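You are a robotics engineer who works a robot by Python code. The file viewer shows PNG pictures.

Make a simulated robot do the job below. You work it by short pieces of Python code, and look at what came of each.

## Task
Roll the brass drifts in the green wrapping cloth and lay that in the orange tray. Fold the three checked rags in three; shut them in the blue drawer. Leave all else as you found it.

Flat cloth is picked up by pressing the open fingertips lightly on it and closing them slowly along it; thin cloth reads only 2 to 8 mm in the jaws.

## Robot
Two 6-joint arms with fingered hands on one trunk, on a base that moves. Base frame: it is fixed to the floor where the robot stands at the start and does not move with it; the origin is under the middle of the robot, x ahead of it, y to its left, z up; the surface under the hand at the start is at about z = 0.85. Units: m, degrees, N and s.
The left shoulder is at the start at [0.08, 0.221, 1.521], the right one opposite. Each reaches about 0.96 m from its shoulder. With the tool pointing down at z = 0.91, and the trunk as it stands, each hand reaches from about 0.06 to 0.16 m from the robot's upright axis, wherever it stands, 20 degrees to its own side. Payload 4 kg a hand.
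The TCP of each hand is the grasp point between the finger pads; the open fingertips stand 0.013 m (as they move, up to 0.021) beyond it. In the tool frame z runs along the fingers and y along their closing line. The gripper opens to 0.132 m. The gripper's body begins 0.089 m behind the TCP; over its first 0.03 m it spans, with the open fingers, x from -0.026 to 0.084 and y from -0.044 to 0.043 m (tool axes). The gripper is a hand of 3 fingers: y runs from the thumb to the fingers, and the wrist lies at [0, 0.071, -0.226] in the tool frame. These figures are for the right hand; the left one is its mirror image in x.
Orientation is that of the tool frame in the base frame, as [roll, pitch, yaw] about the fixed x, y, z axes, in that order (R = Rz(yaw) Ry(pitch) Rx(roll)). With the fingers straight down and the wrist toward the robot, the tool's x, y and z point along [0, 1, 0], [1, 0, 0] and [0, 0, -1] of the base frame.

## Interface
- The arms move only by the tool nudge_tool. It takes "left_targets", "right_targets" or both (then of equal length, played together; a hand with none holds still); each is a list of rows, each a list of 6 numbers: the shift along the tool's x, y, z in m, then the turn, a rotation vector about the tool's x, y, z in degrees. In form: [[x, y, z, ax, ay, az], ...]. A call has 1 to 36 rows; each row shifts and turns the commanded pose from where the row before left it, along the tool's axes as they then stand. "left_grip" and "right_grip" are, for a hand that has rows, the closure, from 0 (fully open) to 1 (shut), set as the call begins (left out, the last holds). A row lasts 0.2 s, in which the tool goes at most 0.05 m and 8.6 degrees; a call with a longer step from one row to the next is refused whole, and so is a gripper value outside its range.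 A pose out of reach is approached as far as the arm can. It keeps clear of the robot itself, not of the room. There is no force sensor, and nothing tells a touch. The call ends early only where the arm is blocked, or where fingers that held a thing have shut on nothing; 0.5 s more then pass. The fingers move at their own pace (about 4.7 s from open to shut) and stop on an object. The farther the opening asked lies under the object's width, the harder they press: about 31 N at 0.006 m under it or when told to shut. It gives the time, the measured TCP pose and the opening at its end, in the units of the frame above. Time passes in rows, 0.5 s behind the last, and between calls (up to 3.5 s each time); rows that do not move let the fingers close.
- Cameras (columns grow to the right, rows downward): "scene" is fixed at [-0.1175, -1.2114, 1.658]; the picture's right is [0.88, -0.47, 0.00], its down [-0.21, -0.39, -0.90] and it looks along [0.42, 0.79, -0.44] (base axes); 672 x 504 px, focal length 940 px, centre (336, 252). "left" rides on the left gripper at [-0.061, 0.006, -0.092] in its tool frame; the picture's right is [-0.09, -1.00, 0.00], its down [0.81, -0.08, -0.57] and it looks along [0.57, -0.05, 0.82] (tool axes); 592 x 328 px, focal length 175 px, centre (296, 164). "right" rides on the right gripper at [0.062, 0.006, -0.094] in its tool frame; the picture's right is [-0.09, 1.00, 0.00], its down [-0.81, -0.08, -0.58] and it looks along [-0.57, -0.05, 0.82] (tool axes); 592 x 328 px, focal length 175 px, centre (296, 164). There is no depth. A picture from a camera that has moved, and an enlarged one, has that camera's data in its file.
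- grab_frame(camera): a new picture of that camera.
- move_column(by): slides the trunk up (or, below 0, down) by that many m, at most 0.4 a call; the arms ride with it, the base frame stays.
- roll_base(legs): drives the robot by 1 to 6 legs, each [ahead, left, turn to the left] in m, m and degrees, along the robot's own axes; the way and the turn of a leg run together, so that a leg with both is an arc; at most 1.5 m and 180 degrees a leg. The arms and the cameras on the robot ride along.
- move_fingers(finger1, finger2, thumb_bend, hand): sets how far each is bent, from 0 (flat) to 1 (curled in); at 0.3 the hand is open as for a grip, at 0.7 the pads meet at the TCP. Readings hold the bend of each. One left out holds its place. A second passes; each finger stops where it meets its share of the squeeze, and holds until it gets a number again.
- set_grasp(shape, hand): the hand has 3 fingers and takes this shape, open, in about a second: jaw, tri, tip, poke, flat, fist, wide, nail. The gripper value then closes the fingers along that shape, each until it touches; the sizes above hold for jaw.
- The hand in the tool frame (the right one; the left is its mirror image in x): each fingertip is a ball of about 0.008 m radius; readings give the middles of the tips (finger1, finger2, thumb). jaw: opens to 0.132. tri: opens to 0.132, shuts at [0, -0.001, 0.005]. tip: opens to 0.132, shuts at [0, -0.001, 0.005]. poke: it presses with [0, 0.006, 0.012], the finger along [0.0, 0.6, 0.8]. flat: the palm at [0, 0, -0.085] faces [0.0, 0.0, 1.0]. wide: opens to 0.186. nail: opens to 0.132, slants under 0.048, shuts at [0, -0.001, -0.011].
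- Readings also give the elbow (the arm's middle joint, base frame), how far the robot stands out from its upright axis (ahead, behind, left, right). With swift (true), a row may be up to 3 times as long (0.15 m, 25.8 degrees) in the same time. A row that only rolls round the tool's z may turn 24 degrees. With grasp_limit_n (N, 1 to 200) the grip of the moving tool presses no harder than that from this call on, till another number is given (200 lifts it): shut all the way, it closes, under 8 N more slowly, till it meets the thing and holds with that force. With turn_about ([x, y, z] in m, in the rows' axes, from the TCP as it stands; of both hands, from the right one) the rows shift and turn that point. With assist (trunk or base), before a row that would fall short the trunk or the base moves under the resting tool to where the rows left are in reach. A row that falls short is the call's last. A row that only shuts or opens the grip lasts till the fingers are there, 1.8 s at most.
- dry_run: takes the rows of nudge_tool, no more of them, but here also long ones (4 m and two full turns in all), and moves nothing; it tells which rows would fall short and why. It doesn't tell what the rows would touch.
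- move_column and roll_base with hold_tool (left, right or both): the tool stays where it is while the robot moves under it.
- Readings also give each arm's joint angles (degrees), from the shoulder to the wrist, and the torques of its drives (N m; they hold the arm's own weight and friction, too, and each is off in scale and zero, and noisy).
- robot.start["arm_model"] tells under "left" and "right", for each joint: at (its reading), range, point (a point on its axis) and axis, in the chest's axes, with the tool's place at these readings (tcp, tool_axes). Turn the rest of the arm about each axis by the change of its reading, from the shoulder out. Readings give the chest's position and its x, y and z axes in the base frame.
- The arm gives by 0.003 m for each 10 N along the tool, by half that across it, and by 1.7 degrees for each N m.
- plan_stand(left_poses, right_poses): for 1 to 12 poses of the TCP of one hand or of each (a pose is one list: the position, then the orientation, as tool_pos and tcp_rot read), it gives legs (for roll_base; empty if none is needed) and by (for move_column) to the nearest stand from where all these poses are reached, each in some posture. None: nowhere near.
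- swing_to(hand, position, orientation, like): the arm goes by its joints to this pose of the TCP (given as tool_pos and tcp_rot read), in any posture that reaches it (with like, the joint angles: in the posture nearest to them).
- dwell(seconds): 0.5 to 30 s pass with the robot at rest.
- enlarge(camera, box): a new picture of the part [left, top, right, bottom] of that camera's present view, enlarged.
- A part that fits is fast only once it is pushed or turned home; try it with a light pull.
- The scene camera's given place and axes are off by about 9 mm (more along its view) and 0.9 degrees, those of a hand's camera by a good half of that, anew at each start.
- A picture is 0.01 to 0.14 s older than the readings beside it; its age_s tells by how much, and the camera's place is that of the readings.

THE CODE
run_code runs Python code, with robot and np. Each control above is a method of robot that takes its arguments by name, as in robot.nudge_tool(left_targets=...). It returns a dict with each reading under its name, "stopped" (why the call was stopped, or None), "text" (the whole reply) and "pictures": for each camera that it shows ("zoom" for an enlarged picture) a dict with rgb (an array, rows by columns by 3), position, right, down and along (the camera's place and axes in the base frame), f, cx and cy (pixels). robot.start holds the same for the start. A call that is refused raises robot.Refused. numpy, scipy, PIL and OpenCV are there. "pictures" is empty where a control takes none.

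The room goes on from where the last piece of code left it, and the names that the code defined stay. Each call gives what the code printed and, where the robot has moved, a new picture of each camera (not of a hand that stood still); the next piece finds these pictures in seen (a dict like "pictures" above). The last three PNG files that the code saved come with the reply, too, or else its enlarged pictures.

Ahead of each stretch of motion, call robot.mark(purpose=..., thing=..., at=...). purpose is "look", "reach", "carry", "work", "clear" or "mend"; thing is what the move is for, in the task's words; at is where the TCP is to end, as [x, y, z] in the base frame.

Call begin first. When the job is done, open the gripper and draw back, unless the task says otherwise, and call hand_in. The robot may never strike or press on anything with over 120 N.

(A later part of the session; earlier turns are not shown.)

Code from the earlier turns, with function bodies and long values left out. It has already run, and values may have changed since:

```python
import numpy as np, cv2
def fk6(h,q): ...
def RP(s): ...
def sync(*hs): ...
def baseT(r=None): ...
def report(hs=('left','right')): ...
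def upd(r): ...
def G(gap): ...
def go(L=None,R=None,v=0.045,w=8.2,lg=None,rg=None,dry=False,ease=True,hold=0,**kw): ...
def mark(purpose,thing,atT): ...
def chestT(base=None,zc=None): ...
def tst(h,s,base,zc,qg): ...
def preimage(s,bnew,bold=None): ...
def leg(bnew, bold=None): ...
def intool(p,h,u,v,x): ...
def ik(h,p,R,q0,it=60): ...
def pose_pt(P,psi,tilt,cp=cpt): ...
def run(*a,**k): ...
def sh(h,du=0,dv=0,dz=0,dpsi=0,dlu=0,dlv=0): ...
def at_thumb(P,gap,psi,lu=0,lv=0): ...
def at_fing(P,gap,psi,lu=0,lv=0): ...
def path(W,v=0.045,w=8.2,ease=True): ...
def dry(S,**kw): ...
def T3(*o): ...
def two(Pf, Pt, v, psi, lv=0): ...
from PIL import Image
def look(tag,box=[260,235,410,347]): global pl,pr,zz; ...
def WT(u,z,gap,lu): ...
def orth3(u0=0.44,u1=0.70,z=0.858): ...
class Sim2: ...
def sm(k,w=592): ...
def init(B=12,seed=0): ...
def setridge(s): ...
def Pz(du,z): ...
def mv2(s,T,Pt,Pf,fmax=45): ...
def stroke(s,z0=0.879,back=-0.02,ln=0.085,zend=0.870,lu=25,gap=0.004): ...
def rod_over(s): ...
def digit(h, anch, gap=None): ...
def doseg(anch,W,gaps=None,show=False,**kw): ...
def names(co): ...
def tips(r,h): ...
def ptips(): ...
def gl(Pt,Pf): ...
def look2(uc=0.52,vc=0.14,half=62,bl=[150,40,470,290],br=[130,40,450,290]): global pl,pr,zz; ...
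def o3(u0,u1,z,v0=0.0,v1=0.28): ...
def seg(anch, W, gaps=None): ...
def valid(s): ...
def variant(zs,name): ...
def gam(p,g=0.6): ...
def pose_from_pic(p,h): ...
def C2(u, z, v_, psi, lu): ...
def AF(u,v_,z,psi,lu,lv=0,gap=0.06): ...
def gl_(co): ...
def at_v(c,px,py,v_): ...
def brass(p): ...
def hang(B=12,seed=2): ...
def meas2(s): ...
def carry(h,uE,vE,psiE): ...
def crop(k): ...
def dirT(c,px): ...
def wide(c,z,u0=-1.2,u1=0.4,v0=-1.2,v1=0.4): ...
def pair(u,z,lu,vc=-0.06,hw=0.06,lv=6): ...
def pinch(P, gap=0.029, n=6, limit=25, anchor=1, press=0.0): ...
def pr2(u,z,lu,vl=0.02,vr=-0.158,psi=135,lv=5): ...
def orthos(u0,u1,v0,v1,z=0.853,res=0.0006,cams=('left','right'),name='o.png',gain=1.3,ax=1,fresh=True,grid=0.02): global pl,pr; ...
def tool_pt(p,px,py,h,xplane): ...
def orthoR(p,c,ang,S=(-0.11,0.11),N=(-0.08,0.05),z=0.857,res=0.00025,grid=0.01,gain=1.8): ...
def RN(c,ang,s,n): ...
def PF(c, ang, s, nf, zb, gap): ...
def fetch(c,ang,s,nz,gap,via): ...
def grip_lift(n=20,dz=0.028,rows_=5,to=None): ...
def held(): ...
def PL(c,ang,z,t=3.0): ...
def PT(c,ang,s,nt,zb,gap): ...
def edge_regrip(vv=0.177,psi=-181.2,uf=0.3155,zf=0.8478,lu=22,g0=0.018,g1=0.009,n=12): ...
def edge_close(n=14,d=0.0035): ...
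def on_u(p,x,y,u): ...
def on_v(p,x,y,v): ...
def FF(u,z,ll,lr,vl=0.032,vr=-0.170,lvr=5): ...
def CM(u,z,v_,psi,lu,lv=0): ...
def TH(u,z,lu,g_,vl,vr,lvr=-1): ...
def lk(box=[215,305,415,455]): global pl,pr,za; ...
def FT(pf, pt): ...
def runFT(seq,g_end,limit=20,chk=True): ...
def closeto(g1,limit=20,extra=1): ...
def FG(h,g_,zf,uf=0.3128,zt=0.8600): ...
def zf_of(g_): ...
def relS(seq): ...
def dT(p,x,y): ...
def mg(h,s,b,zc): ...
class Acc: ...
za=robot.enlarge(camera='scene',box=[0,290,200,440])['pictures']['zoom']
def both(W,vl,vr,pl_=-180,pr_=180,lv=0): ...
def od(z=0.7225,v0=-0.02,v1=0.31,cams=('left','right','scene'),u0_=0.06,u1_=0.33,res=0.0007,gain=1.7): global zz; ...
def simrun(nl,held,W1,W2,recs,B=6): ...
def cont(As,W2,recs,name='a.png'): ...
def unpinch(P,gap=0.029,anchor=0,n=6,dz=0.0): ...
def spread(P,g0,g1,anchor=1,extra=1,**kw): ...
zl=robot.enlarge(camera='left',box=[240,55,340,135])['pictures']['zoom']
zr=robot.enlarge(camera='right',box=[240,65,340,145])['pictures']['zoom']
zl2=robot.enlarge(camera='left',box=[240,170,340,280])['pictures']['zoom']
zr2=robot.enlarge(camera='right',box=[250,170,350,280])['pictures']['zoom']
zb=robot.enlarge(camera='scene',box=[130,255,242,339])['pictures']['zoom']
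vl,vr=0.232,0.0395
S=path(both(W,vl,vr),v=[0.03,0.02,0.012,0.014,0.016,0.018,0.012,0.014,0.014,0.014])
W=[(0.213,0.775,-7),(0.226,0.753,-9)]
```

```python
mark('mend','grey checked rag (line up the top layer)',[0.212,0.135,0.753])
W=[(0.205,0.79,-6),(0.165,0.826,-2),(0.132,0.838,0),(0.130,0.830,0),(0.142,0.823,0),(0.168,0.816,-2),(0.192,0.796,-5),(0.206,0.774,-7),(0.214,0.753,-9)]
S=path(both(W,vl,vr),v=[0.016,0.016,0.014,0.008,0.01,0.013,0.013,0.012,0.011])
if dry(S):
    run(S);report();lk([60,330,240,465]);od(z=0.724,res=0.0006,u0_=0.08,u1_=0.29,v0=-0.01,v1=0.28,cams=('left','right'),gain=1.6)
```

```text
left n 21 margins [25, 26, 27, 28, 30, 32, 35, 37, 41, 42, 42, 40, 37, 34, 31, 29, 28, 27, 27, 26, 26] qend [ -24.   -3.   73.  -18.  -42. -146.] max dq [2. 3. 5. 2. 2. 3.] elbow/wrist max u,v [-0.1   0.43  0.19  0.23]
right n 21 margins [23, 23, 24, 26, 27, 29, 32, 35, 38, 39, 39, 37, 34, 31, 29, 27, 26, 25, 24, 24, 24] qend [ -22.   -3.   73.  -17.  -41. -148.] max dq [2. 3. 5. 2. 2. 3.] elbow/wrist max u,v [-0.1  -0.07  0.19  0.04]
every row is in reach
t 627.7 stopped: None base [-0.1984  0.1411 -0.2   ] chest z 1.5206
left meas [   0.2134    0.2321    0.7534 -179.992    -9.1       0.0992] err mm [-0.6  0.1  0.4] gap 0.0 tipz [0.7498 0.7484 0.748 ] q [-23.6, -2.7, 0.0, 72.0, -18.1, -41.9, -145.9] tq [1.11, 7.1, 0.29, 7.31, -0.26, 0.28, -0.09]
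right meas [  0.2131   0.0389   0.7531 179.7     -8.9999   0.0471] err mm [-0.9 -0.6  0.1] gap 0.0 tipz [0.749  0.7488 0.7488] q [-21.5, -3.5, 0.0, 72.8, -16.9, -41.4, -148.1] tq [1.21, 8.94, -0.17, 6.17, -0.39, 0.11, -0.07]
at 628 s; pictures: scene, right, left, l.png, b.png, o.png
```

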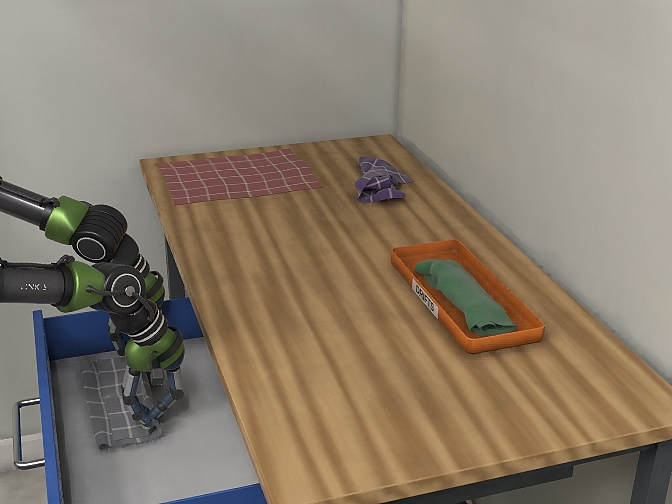

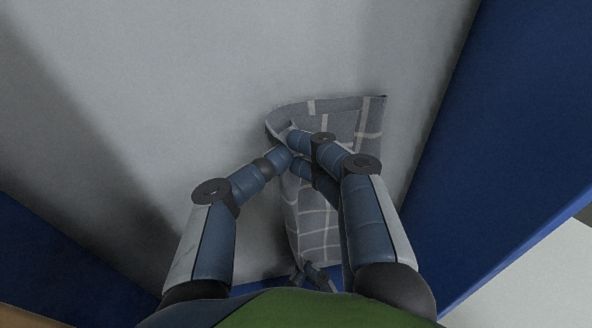

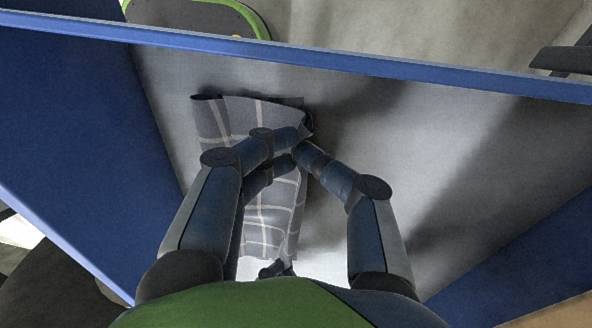

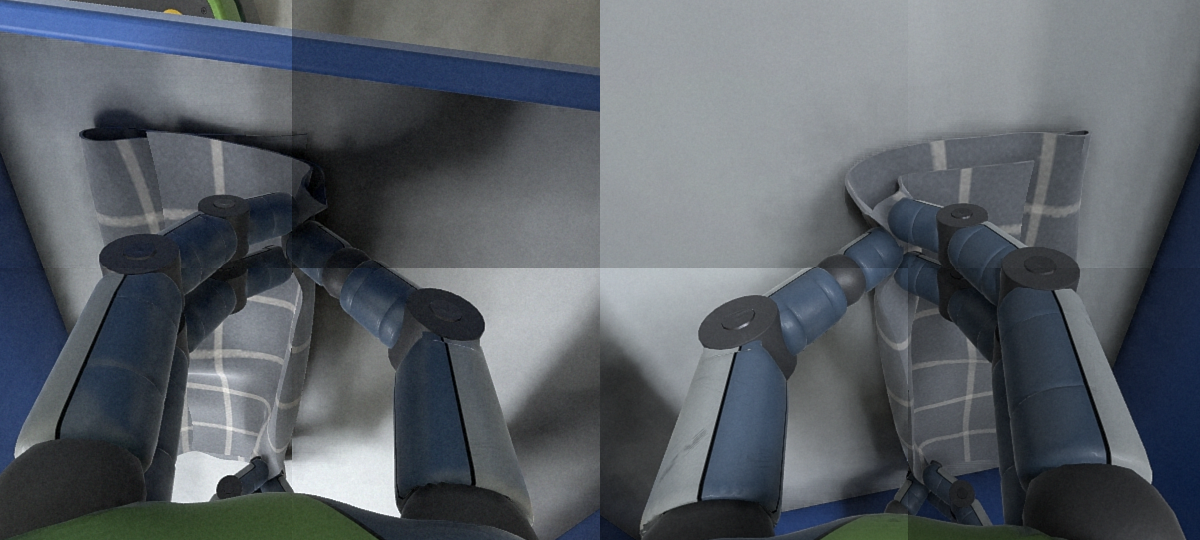

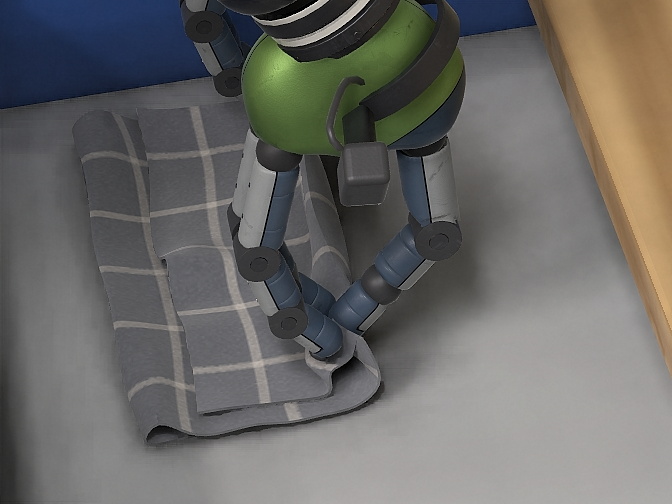

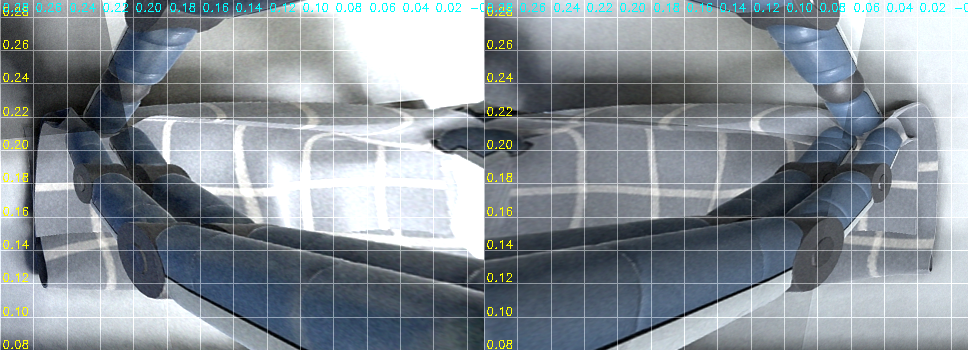

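```python
mark('clear','grey checked rag',[0.235,0.135,0.80])
unpinch(['left','right'],gap=0.022,anchor=1,n=5,dz=0.002)
W=[(0.232,0.764,-6),(0.236,0.79,0)]
run(path(both(W,vl,vr),v=[0.006,0.014]));report();lk([60,330,240,465]);od(z=0.724,res=0.0006,u0_=0.08,u1_=0.29,v0=-0.01,v1=0.28,cams=('left','right'),gain=1.6)
```

```text
t 630.5 stopped: None base [-0.1984  0.1411 -0.2   ] chest z 1.5206
left meas [   0.2354    0.2321    0.7902 -180.       -0.3       0.    ] err mm [-0.6  0.1  0.2] gap 0.0236 tipz [0.7855 0.7856 0.7865] q [-24.5, -6.5, 0.0, 81.2, -24.3, -40.1, -141.7] tq [0.62, 7.0, 0.28, 7.74, -0.06, 0.41, -0.08]
right meas [  0.2357   0.0388   0.7905 179.9997  -0.3     -0.1   ] err mm [-0.3 -0.7  0.5] gap 0.0226 tipz [0.7856 0.7861 0.7865] q [-22.4, -7.3, 0.0, 82.0, -22.7, -39.3, -144.6] tq [1.09, 8.95, -0.18, 6.87, -0.25, 0.24, 0.12]
at 630 s; pictures: scene, right, left, l.png, b.png, o.png
```

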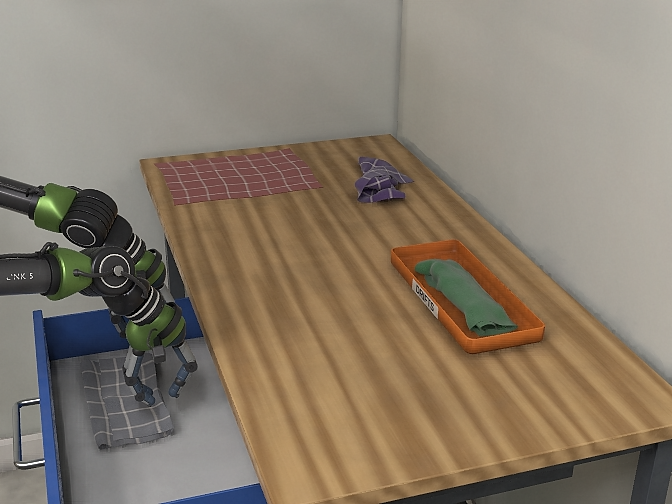

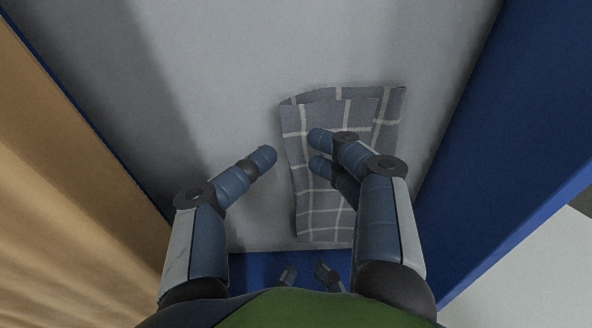

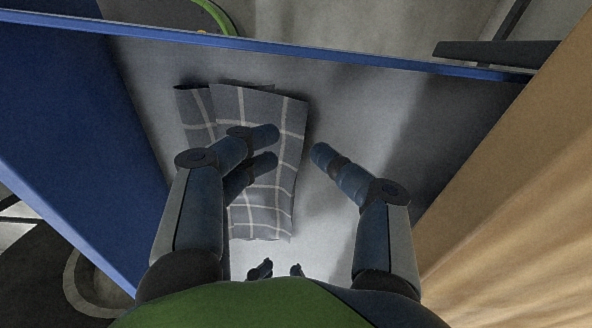

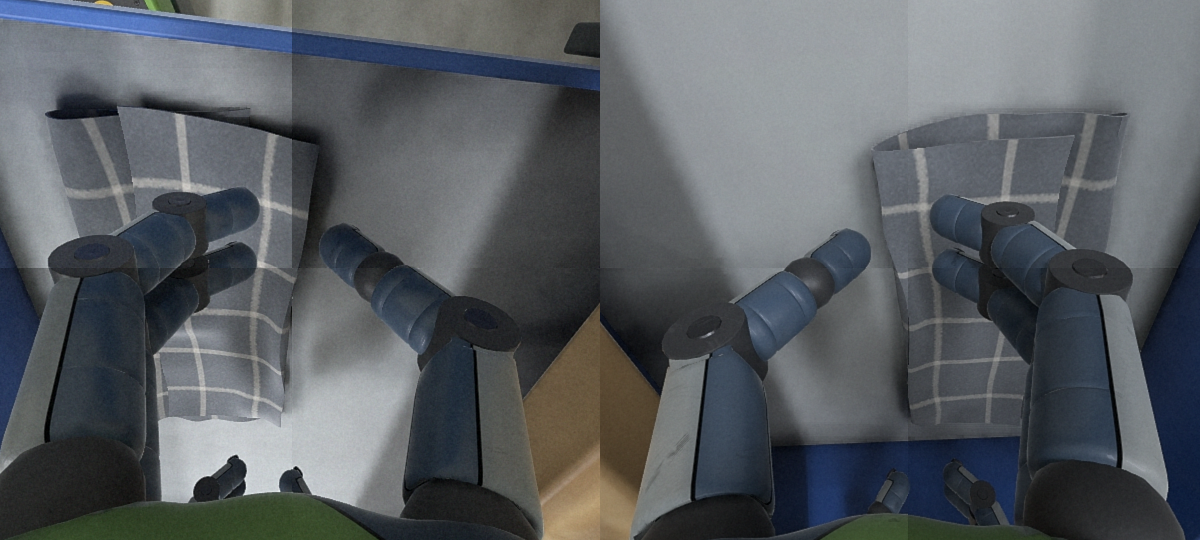

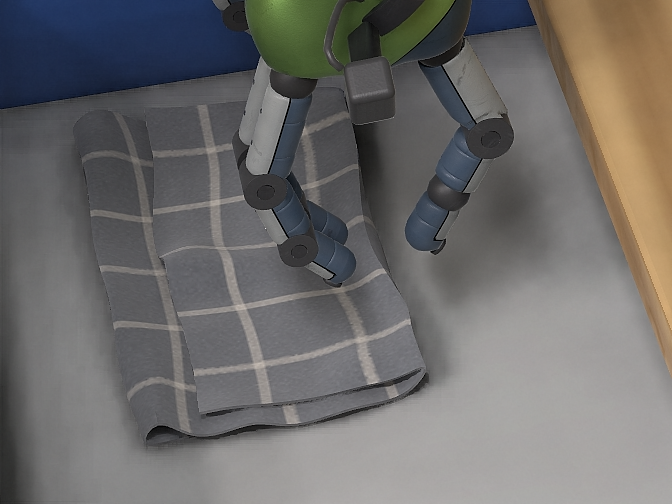

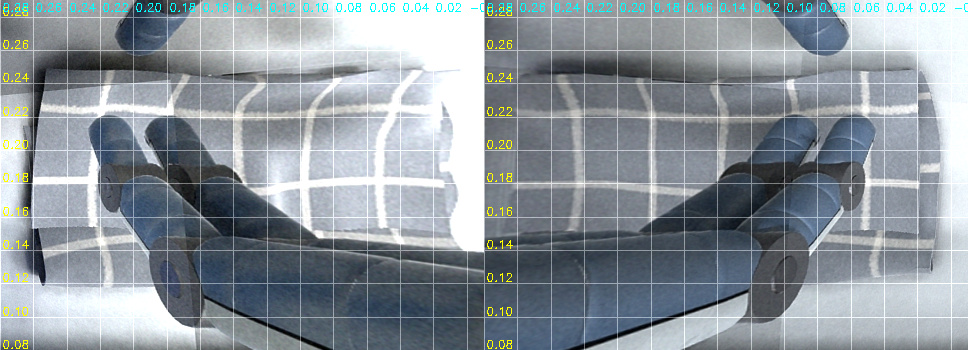

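```python
for psi in (150,140,125):
  for v_ in (0.06,-0.06,-0.18):
    s=np.array([0.184,v_,0.735,psi,0,0.]);m=mg('right',s,baseT(),1.5206)
    c,Rb=chestT(baseT(),1.5206);P=fk6('right',np.radians(m[1]))[2]@Rb.T+c
    print(psi,v_,m,P[[2,4]].round(2).tolist())
```

```text
150 0.06 (60, [-36, -5, 69, -45, -55, -91]) [[-0.11, -0.08, 1.14], [0.13, 0.09, 0.96]]
150 -0.06 (54, [-13, -12, 76, -42, -40, -111]) [[-0.16, -0.09, 1.15], [0.13, -0.02, 0.96]]
150 -0.18 (22, [15, -12, 76, -21, -27, -150]) [[-0.16, -0.07, 1.15], [0.13, -0.15, 0.96]]
140 0.06 (53, [-37, -3, 68, -45, -62, -83]) [[-0.1, -0.07, 1.14], [0.14, 0.11, 0.97]]
140 -0.06 (55, [-14, -11, 75, -45, -48, -100]) [[-0.15, -0.09, 1.15], [0.13, -0.02, 0.96]]
140 -0.18 (43, [13, -11, 75, -34, -32, -129]) [[-0.15, -0.07, 1.15], [0.13, -0.14, 0.96]]
125 0.06 (43, [-37, -1, 65, -42, -72, -72]) [[-0.09, -0.06, 1.15], [0.14, 0.11, 0.96]]
125 -0.06 (56, [-16, -9, 73, -45, -59, -87]) [[-0.14, -0.09, 1.14], [0.14, -0.01, 0.96]]
125 -0.18 (56, [10, -10, 74, -43, -42, -108]) [[-0.14, -0.07, 1.15], [0.14, -0.13, 0.96]]
at 630 s; pictures: none, as the robot has not moved
```

```python
mark('carry','grey checked rag (to the right half of the drawer)',[0.184,-0.178,0.735])
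L=[[0.237,0.235,0.84,-176,3,0],[0.245,0.24,0.90,-170,5,0],[0.255,0.245,0.925,-168,5,0]]
R=[[0.20,0.055,0.78,156,0,0],[0.184,0.06,0.755,145,0,0],[0.184,0.06,0.7345,145,0,0]]
S=path({'left':L,'right':R},v=[0.03,0.03,0.012])
S['right']=np.vstack([S['right']]);print(S['right'][:,2].round(4))
if dry(S):
    run(S);report();ptips()
    go(R=[[0.184,-0.06,0.7345,145,0,0]],v=0.018);report(['right']);lk([50,330,260,488])
```

```text
[0.7898 0.7879 0.7839 0.7775 0.767  0.7544 0.7476 0.7398 0.7345]
left n 9 margins [31, 32, 33, 35, 36, 37, 36, 36, 35] qend [ -25.  -11.  107.  -28.  -61. -137.] max dq [0. 1. 5. 1. 4. 1.] elbow/wrist max u,v [-0.13  0.38  0.17  0.23]
right n 9 margins [35, 48, 58, 58, 54, 54, 54, 56, 56] qend [-36.  -4.  68. -45. -59. -86.] max dq [ 3.  1.  3.  7.  5. 13.] elbow/wrist max u,v [-0.11 -0.07  0.16  0.1 ]
every row is in reach
t 632.7 stopped: None base [-0.1984  0.1411 -0.2   ] chest z 1.5208
left meas [   0.2547    0.2453    0.9253 -167.8518    4.7491   -0.2065] err mm [-0.3  0.3  0.3] gap 0.0236 tipz [0.9187 0.9193 0.9234] q [-24.6, -10.0, 0.0, 106.3, -27.9, -60.6, -136.9] tq [1.12, 6.47, 0.25, 8.45, -0.16, 0.48, -0.09]
right meas [  0.1836   0.0596   0.7365 144.8     -0.0576  -0.0817] err mm [-0.4 -0.4  2. ] gap 0.0228 tipz [0.7315 0.732  0.7326] q [-36.0, -3.8, 0.0, 68.3, -45.3, -58.9, -86.4] tq [0.07, 9.1, -1.33, 4.29, -0.26, 0.19, 0.08]
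left fingers [0.2366 0.2417 0.919 ] thumb [0.2759 0.2491 0.9234]
right fingers [0.1683 0.0706 0.7317] thumb [0.1998 0.0479 0.7326]
t 634.7 stopped: None base [-0.1984  0.1411 -0.2   ] chest z 1.5206
right meas [  0.1838  -0.059    0.7367 144.8001  -0.0241   0.1394] err mm [-0.2  1.   2.2] gap 0.0212 tipz [0.732  0.7323 0.7328] q [-13.7, -11.5, 0.0, 75.7, -43.6, -44.4, -104.5] tq [1.52, 3.72, 0.15, 4.98, -0.47, -0.02, 0.08]
at 635 s; pictures: scene, right, left, l.png, b.png
```

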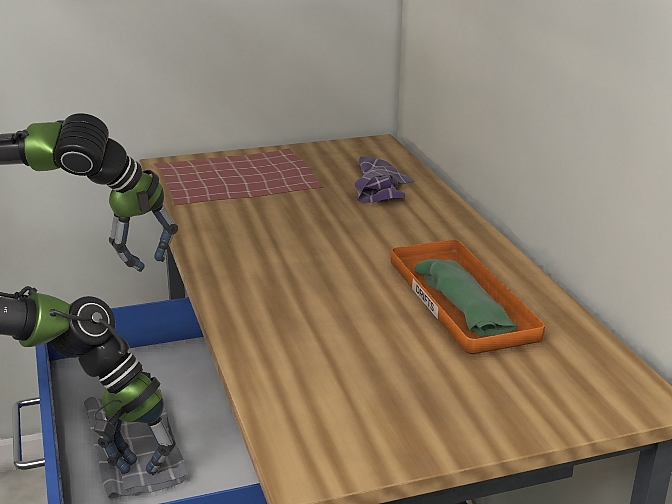

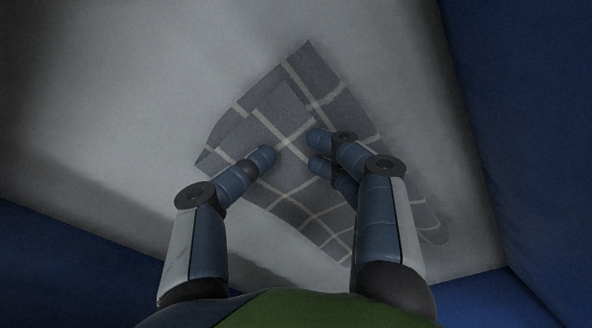

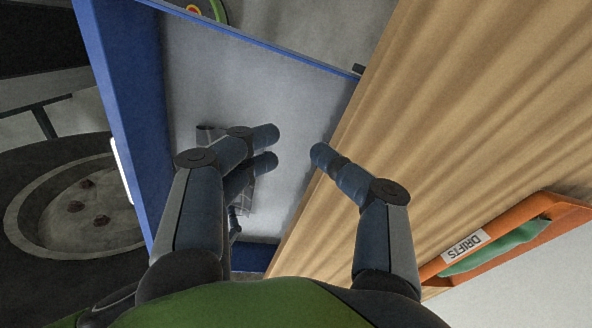

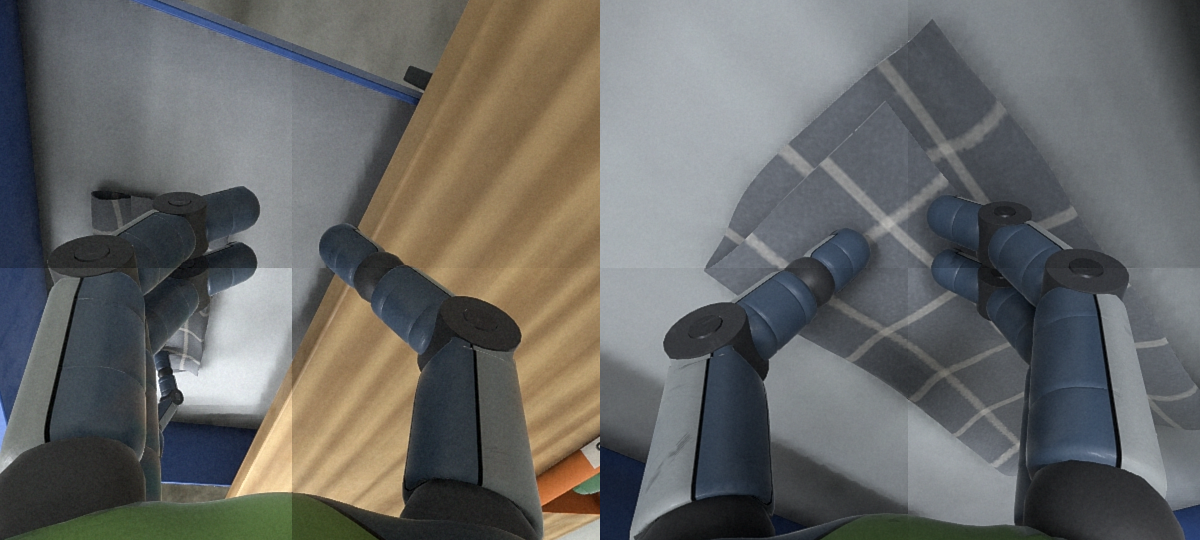

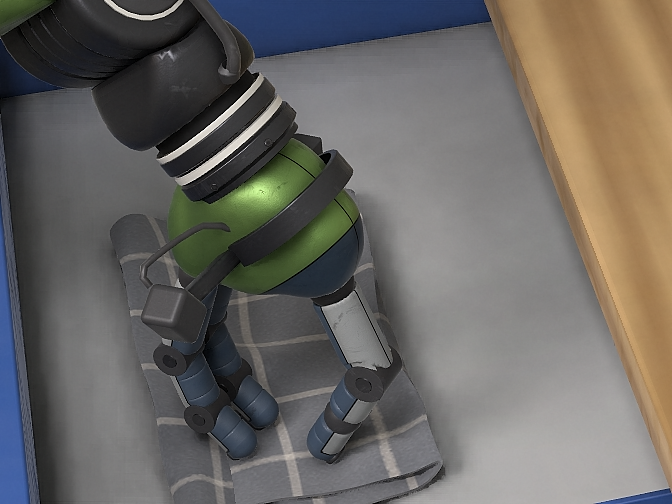

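```python
go(R=[[0.184,-0.178,0.7345,145,0,0]],v=0.018);report(['right'])
mark('clear','grey checked rag',[0.2,-0.15,0.85])
go(R=[[0.184,-0.178,0.75,145,0,0],[0.195,-0.16,0.83,150,3,0]],v=[0.008,0.025]);report(['right'])
lk([50,340,268,504]);od(z=0.724,res=0.0006,u0_=0.06,u1_=0.29,v0=-0.26,v1=0.06,cams=('right',),gain=1.6)
```

```text
t 636.6 stopped: None base [-0.1984  0.1411 -0.2   ] chest z 1.5207
right meas [  0.1832  -0.1784   0.7356 144.9     -0.0818   0.0575] err mm [-0.8 -0.4  1.1] gap 0.0121 tipz [0.7319 0.7313 0.7333] q [13.4, -11.5, 0.0, 75.6, -29.1, -29.3, -137.1] tq [0.68, 6.33, -0.46, 6.55, -0.35, 0.33, 0.11]
t 639.3 stopped: None base [-0.1984  0.1411 -0.2   ] chest z 1.5206
right meas [  0.1947  -0.1604   0.8298 149.7738   2.7641  -0.2212] err mm [-0.3 -0.4 -0.2] gap 0.022 tipz [0.8241 0.8237 0.8261] q [10.4, -18.3, 0.0, 97.7, -19.6, -40.1, -149.1] tq [0.57, 4.34, -0.65, 6.24, -0.24, 0.64, 0.07]
at 639 s; pictures: scene, right, l.png, b.png, o.png
```

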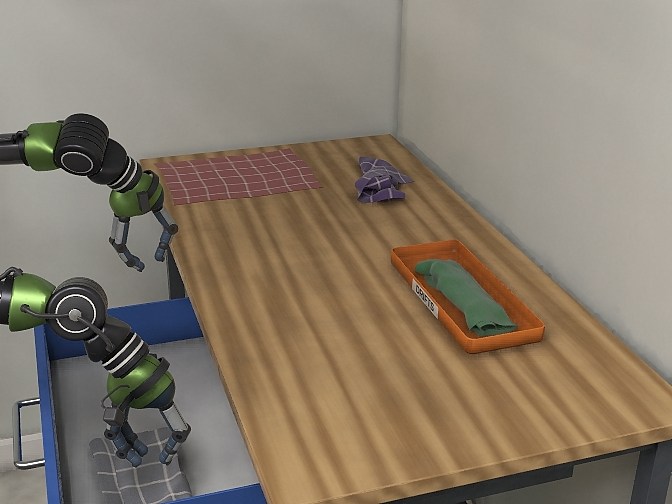

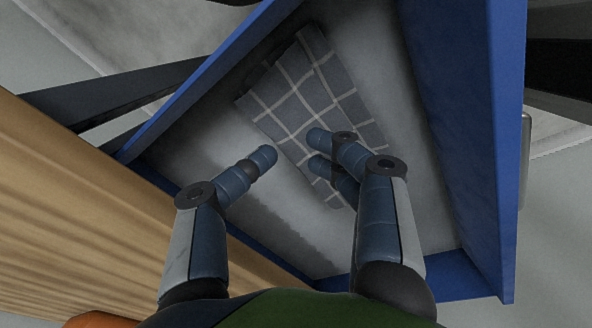

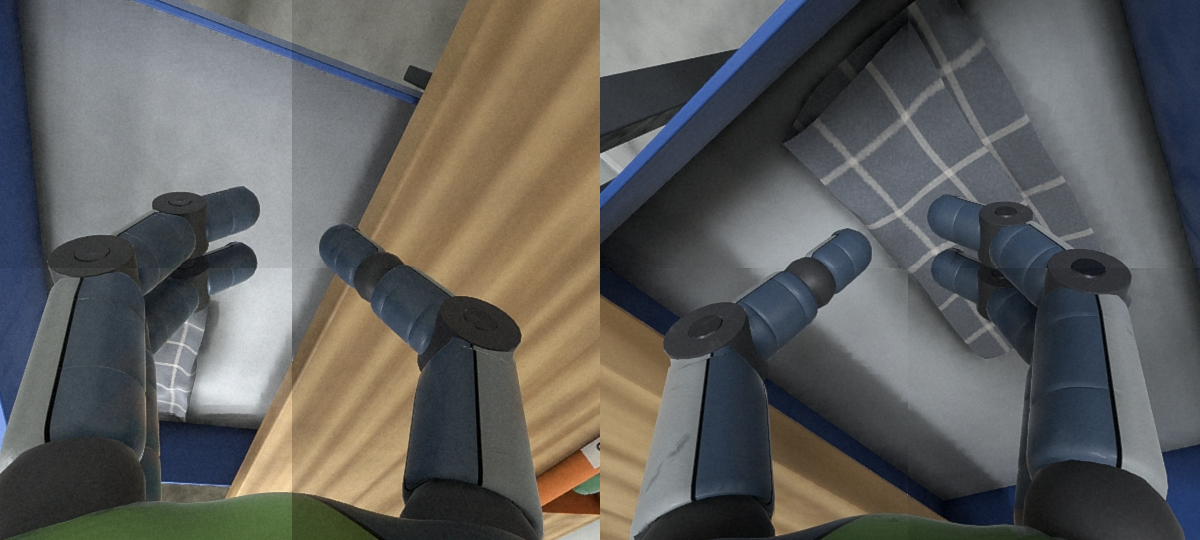

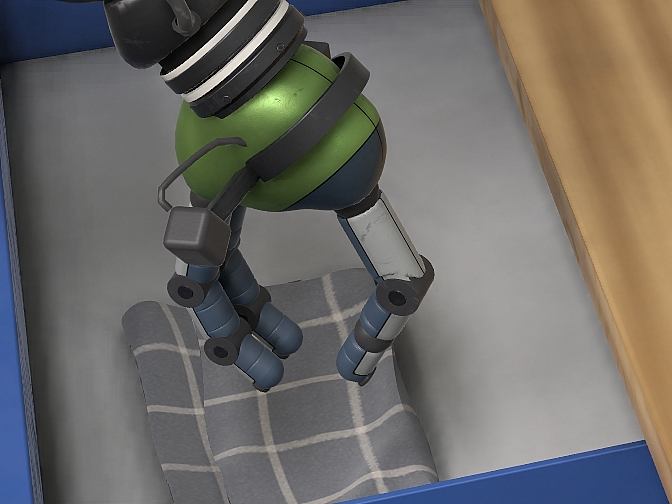

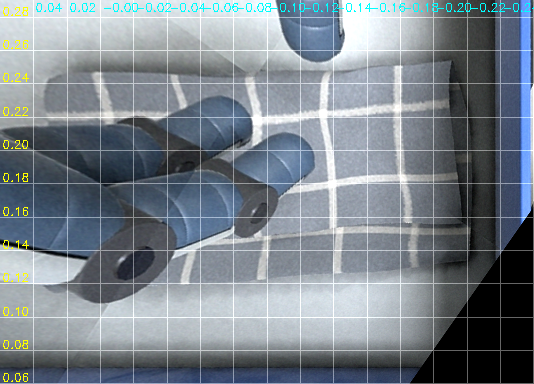

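```python
mark('reach','red checked rag',[0.52,0.65,0.92])
L=[[0.30,0.26,0.93,-168,4,0],[0.37,0.275,0.93,-169,2,0],[0.445,0.29,0.925,-170,0,0]]
R=[[0.21,-0.135,0.89,153,5,0],[0.26,-0.10,0.935,157,4,0],[0.32,-0.075,0.945,160,2,0]]
S=path({'left':L,'right':R})
if dry(S):
    run(S,rg=G(0.029),lg=G(0.022))
    r=upd(robot.roll_base(legs=[leg([-0.13,0.50,0])]));print(r['stopped']);sync();report()
    orthos(0.32,0.73,0.58,0.93,z=0.8525,res=0.0005,grid=0.02,gain=1.5,cams=('left',))
```

```text
left n 6 margins [33, 28, 24, 20, 17, 16] qend [  -9.   19.   74.  -15.  -55. -156.] max dq [ 4.  7. 10.  3.  2.  5.] elbow/wrist max u,v [0.04 0.37 0.38 0.28]
right n 6 margins [21, 21, 21, 21, 20, 19] qend [  -5.   -2.  103.  -18.  -62. -153.] max dq [4. 6. 6. 0. 7. 1.] elbow/wrist max u,v [-0.09 -0.06  0.25 -0.05]
every row is in reach
None
t 643.5 stopped: None base [-0.1358  0.4979  0.1   ] chest z 1.5206
left meas [   0.5114    0.6434    0.9252 -169.6      -0.        0.    ] err mm [0. 0. 0.] gap 0.0236 tipz [0.9204 0.9205 0.9216] q [-9.7, 19.2, 0.0, 72.6, -15.6, -54.5, -155.1] tq [1.42, 16.75, -0.07, 7.87, -0.15, 0.66, -0.03]
right meas [  0.3867   0.2778   0.9447 159.8896   1.837    0.0729] err mm [0. 0. 0.] gap 0.0293 tipz [0.9386 0.9387 0.9417] q [-4.5, -2.1, 0.0, 102.6, -17.8, -62.4, -152.3] tq [-0.18, 13.48, -0.26, 7.43, -0.11, 0.46, 0.09]
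at 644 s; pictures: scene, right, left, o.png
```

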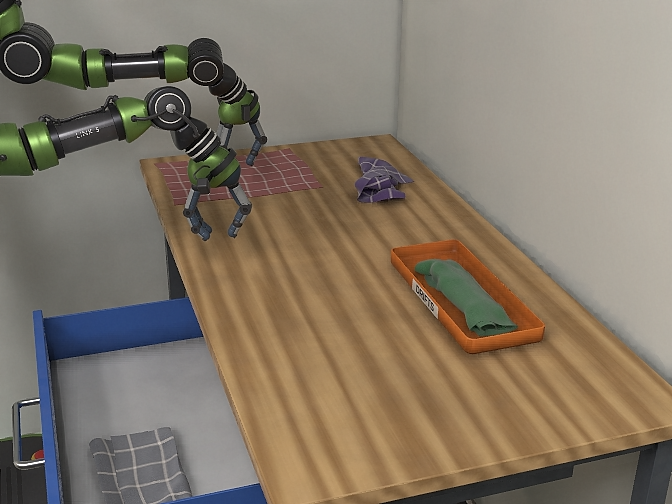

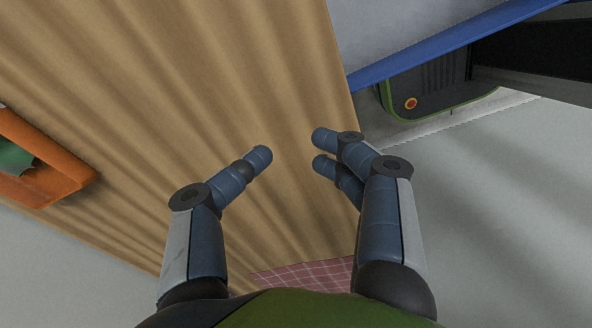

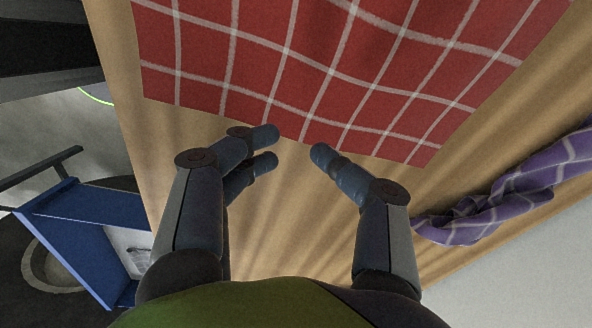

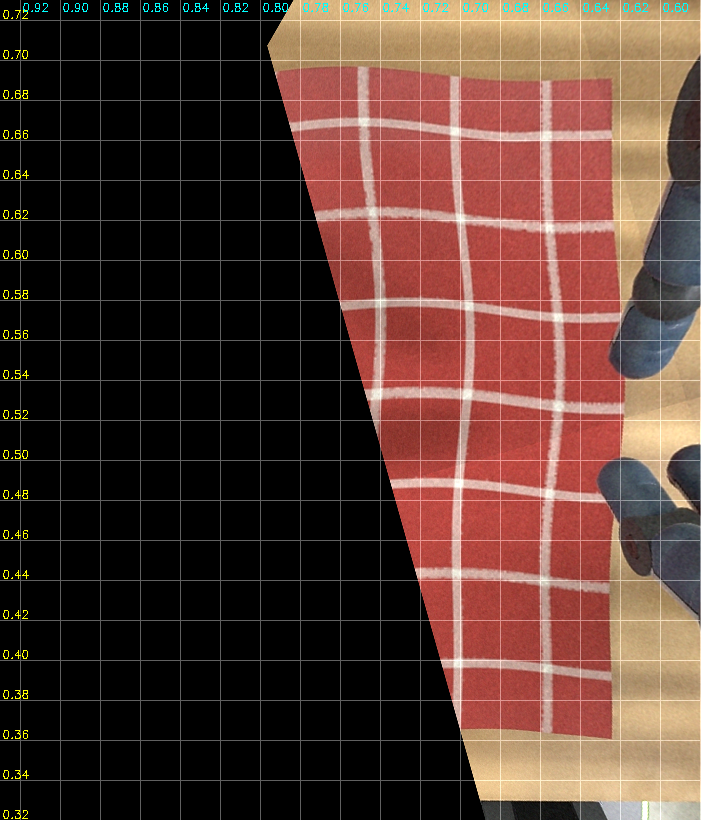

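```python
mark('carry','red checked rag (away from the wall)',[0.524,0.42,0.864])
S=path({'left':[[0.522,0.654,0.885,-170,0,0],[0.524,0.655,0.8635,-170,0,0]]},v=[0.022,0.009])
S2=None
if dry(S):
    run(S);report(['left'])
    S=path({'left':[[0.524,0.42,0.8635,-170,0,0]]},v=0.02)
    if dry(S):
        run(S);report(['left']);lk([140,140,400,335])
```

```text
left n 6 margins [17, 17, 18, 19, 19, 20] qend [  -9.   24.   55.  -18.  -42. -152.] max dq [1. 1. 5. 0. 4. 1.] elbow/wrist max u,v [0.13 0.69 0.46 0.64]
every row is in reach
t 645.1 stopped: None base [-0.1357  0.4984  0.1   ] chest z 1.5207
left meas [   0.5252    0.657     0.8647 -170.1001   -0.0813   -0.1157] err mm [1.2 2.  1.2] gap 0.0236 tipz [0.8599 0.8601 0.8604] q [-8.1, 23.6, 0.0, 55.8, -17.1, -42.0, -153.1] tq [1.47, 16.66, 0.17, 6.36, -0.24, 0.63, -0.06]
left n 13 margins [21, 24, 28, 31, 34, 37, 40, 36, 31, 24, 10, -99, -99] qend [ -32.   43.   24.  -37.  -41. -117.] max dq [ 2.  7. 14.  7.  4.  9.] elbow/wrist max u,v [0.21 0.69 0.46 0.63]
left hand would fall short: row 12, 13 (row 12: the arm is stretched; short by 0.02 m and 0.0 degrees; the last pose is in reach with the trunk moved by -0.15 m; with assist the robot looks for a place from which the rows are in reach)
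left fingertips at the last pose, as now bent (base frame): [[0.573, 0.332, 0.859], [0.573, 0.308, 0.859], [0.612, 0.319, 0.86]]
at 645 s; pictures: scene, left
```

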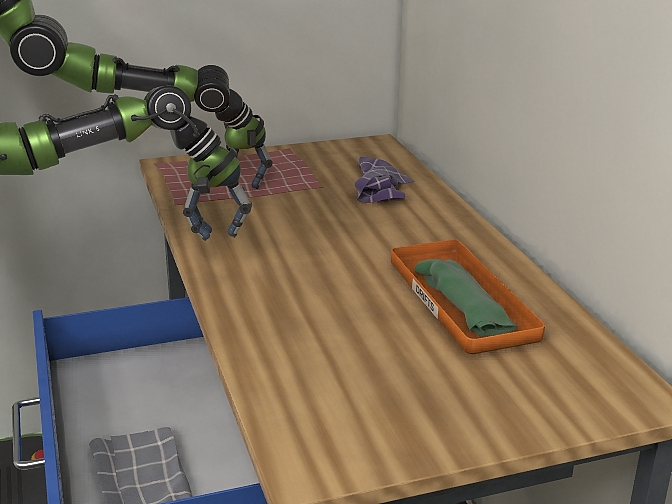

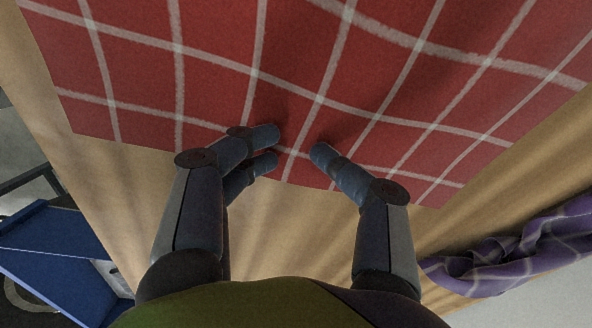

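```python
mark('carry','red checked rag (away from the wall)',[0.503,0.452,0.864])
S=path({'left':[[0.503,0.452,0.8632,-170,0,0]]},v=0.02)
if dry(S):
    run(S);report(['left']);lk([140,140,400,335])
    zz=za;orthos(0.31,0.71,0.38,0.72,z=0.8525,res=0.0006,grid=0.02,gain=1.4,cams=('left','scene'),fresh=False)
```

```text
left n 12 margins [21, 24, 27, 30, 33, 35, 38, 41, 41, 38, 34, 32] qend [ -30.   36.   34.  -36.  -44. -120.] max dq [2. 2. 4. 2. 0. 3.] elbow/wrist max u,v [0.17 0.69 0.46 0.63]
every row is in reach
t 648.0 stopped: None base [-0.1357  0.4984  0.1   ] chest z 1.5206
left meas [   0.5028    0.4539    0.8636 -170.1      -0.197    -0.0344] err mm [-0.2  1.9  0.4] gap 0.0182 tipz [0.8587 0.859  0.862 ] q [-29.5, 35.2, 0.0, 36.1, -35.6, -44.3, -120.7] tq [0.69, 20.65, 0.46, 7.14, -0.31, 0.45, -0.01]
at 648 s; pictures: scene, left, l.png, b.png, o.png
```

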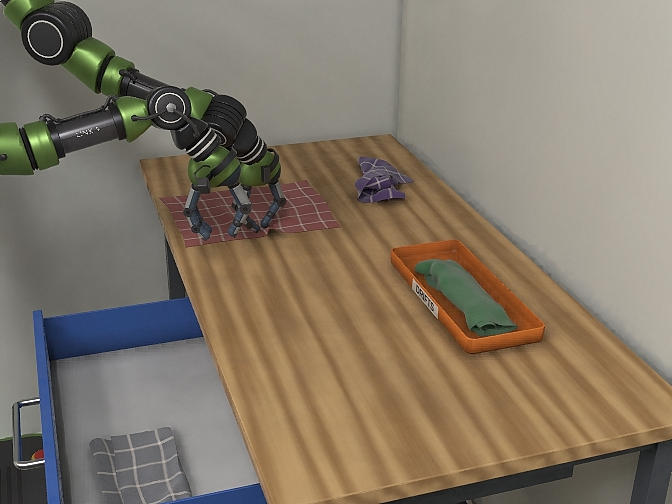

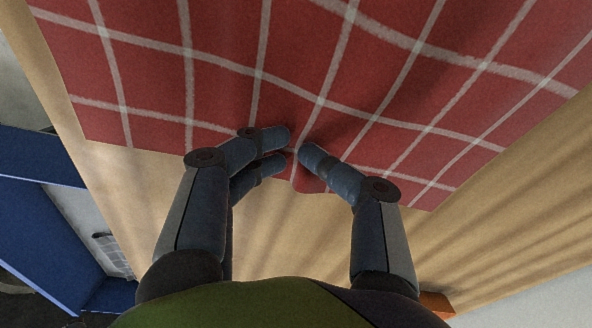

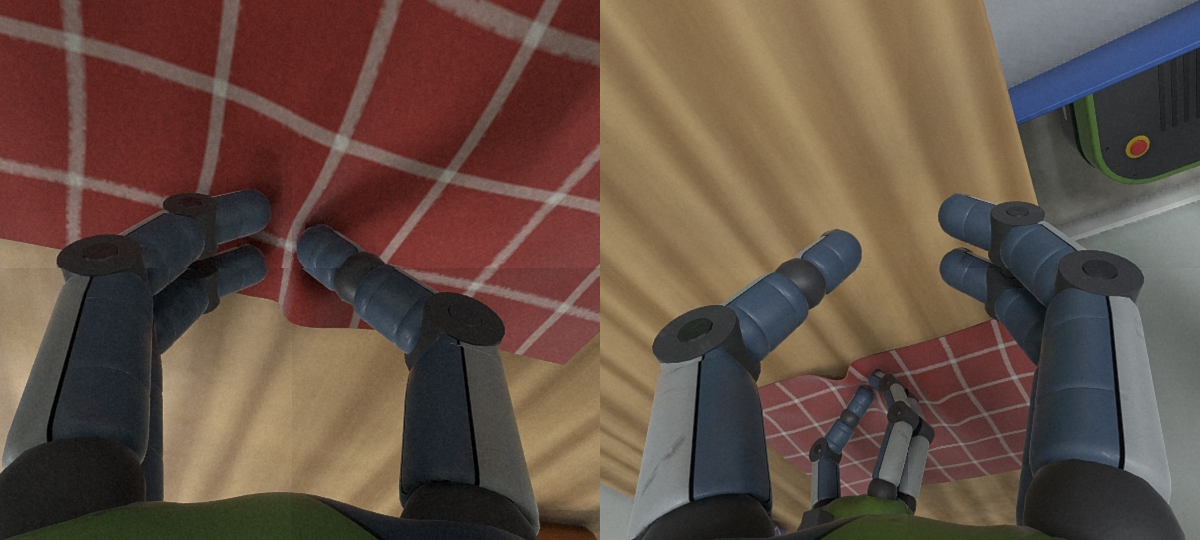

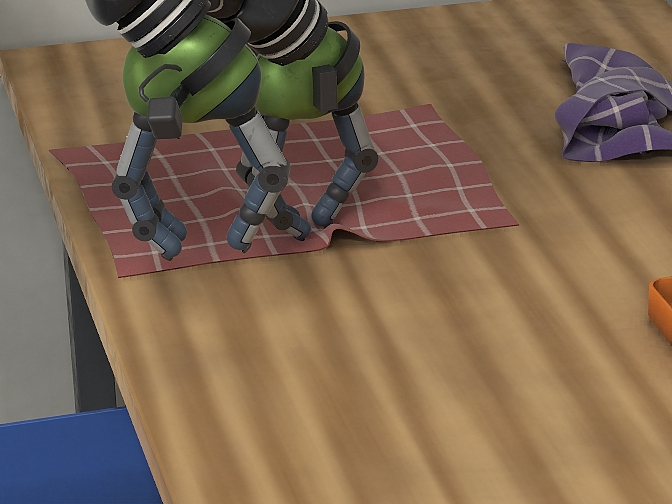

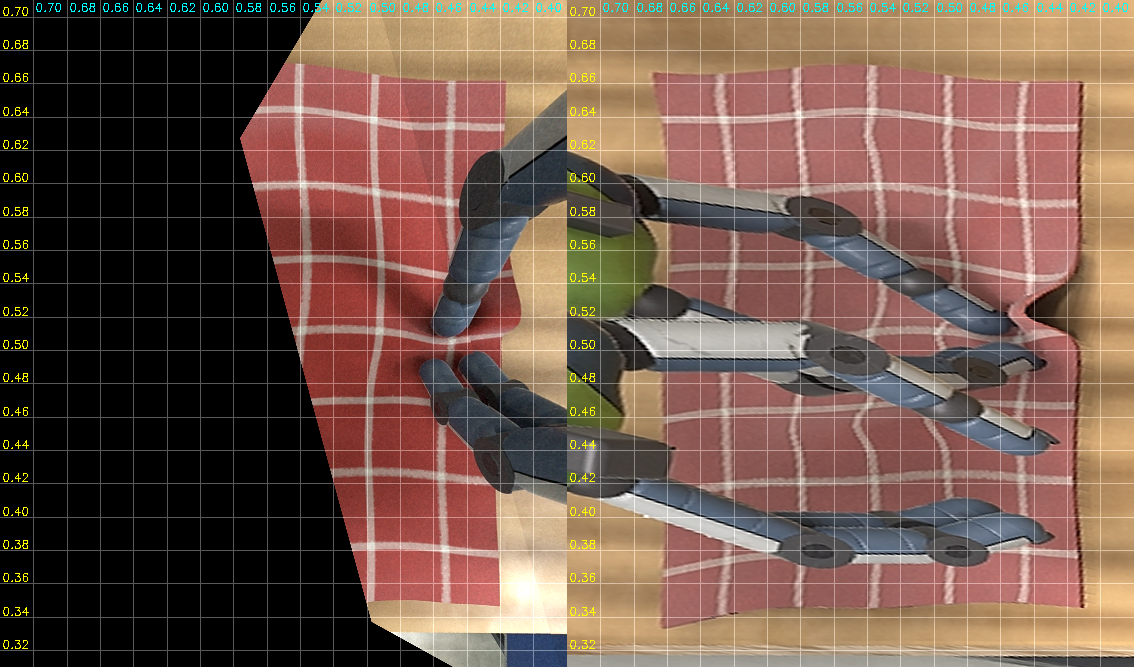

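```python
mark('reach','red checked rag',[0.443,0.543,0.865])
L=[[0.502,0.455,0.885,-170,0,0],[0.475,0.56,0.915,-173,0,0],[0.438,0.640,0.90,-177,0,0]]
R=[[0.388,0.282,0.944,161,2,0],[0.42,0.36,0.93,173,1,0],[0.448,0.445,0.90,183,0,0]]
S=path({'left':L,'right':R},v=[0.012,0.035,0.035])
if dry(S):
    run(S,lg=G(0.029));report()
    orthos(0.31,0.69,0.39,0.70,z=0.8525,res=0.0005,grid=0.02,gain=1.5)
```

```text
left n 9 margins [35, 40, 42, 35, 29, 23, 18, 12, 10] qend [ -11.    8.   84.  -11.  -54. -162.] max dq [ 3.  5. 10.  4.  4.  7.] elbow/wrist max u,v [0.16 0.7  0.44 0.64]
right n 9 margins [19, 18, 17, 16, 16, 15, 14, 14, 15] qend [ -21.   13.   77.  -14.  -52. -157.] max dq [3. 3. 6. 1. 3. 1.] elbow/wrist max u,v [0.06 0.32 0.38 0.44]
every row is in reach
t 651.0 stopped: None base [-0.1357  0.4984  0.1   ] chest z 1.5206
left meas [   0.4381    0.6429    0.8999 -177.1       0.1997    0.0101] err mm [ 0.1  2.9 -0.1] gap 0.0289 tipz [0.8943 0.8949 0.896 ] q [-10.6, 7.0, 0.0, 84.8, -10.9, -52.8, -162.9] tq [0.1, 12.83, 0.23, 7.82, -0.1, 0.56, -0.02]
right meas [  0.4478   0.4476   0.8998 183.2      0.0112  -0.1997] err mm [-0.2  2.6 -0.2] gap 0.0293 tipz [0.8945 0.8943 0.8961] q [-21.4, 12.7, 0.0, 77.6, -14.9, -52.5, -156.8] tq [1.13, 19.16, -0.59, 8.05, -0.07, 0.48, -0.04]
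at 651 s; pictures: scene, right, left, o.png
```

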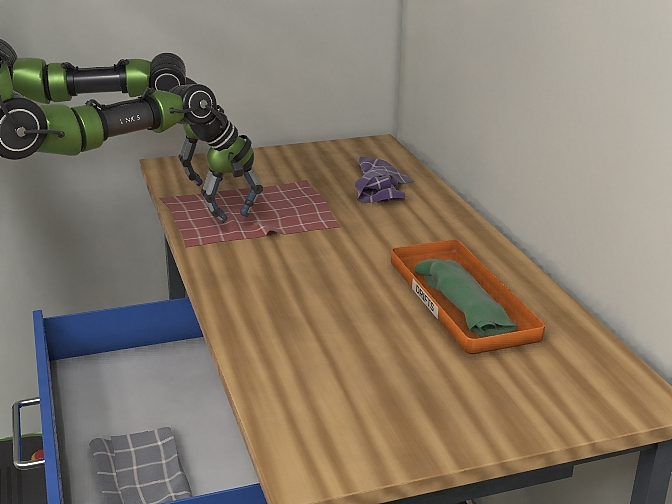

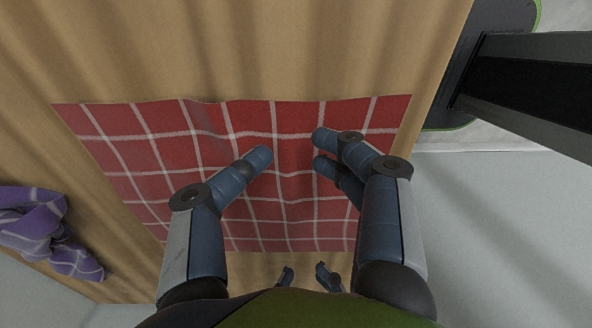

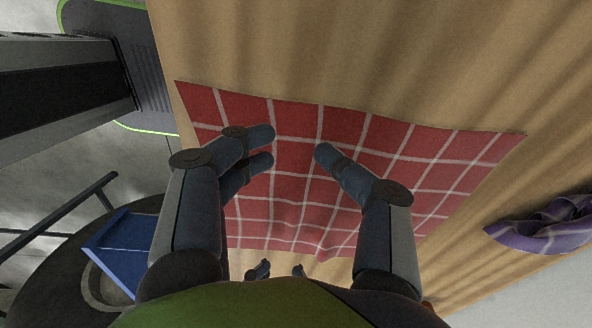

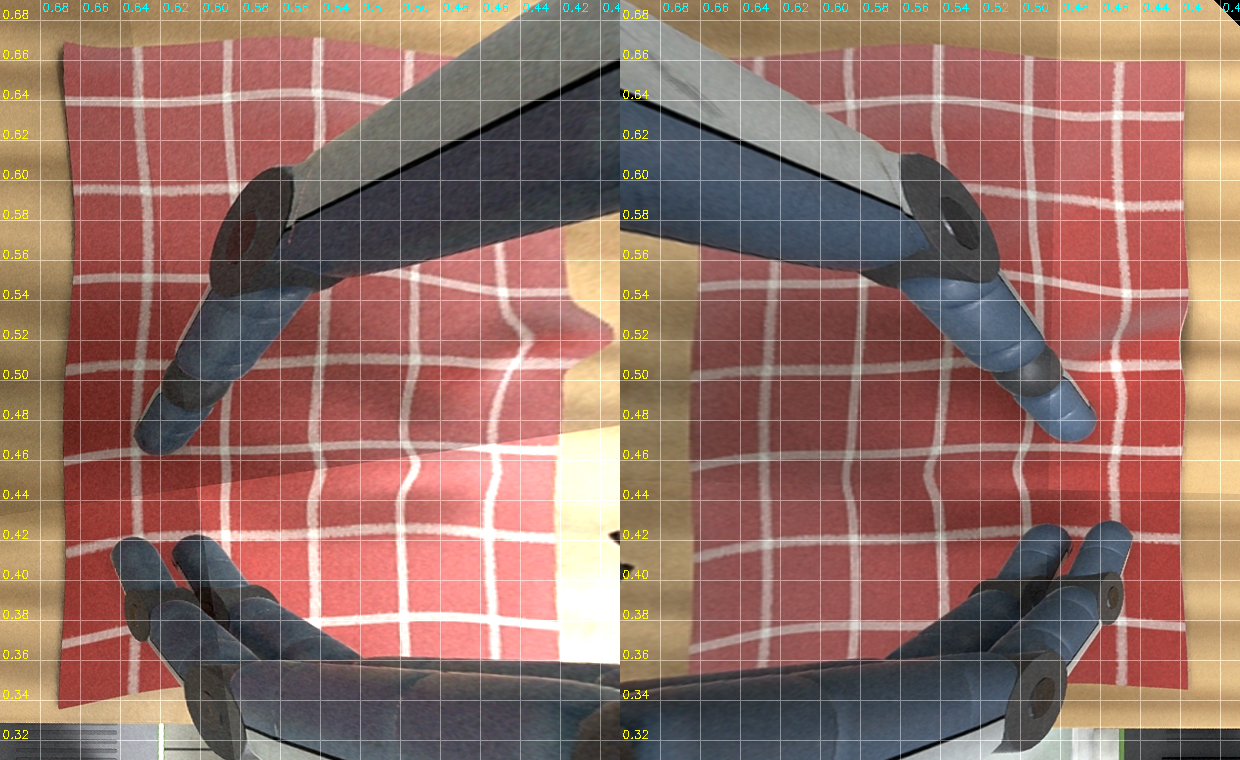

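```python
L=[[0.447,0.640,0.879,-178,0,0],[0.449,0.640,0.8628,-178,0,0]]
R=[[0.452,0.443,0.879,181,0,0],[0.4535,0.442,0.8630,181,0,0]]
go(L=L,R=R,v=[0.013,0.007]);report()
pinch(['left','right'],n=7,anchor=0.5);ptips()
lk([140,140,400,335])
```

```text
t 652.7 stopped: None base [-0.1357  0.4984  0.1   ] chest z 1.5208
left meas [   0.4492    0.6427    0.8649 -178.        0.1999    0.007 ] err mm [0.2 2.7 2.1] gap 0.0294 tipz [0.8593 0.8599 0.861 ] q [-10.2, 9.8, 0.0, 75.4, -11.0, -46.1, -163.0] tq [0.12, 11.55, 0.06, 6.16, 0.27, 0.56, 0.13]
right meas [  0.4535   0.4447   0.8649 181.       0.0052  -0.3   ] err mm [-0.   2.7  1.9] gap 0.0298 tipz [0.8604 0.8593 0.8612] q [-21.0, 14.8, 0.0, 68.6, -17.9, -46.6, -152.0] tq [0.34, 17.18, -0.57, 5.63, 0.24, 0.31, 0.12]
left fingers [0.4459 0.6425 0.8605] thumb [0.4599 0.643  0.8617]
right fingers [0.4469 0.445  0.86  ] thumb [0.4621 0.4453 0.8607]
at 657 s; pictures: scene, right, left, l.png, b.png
```

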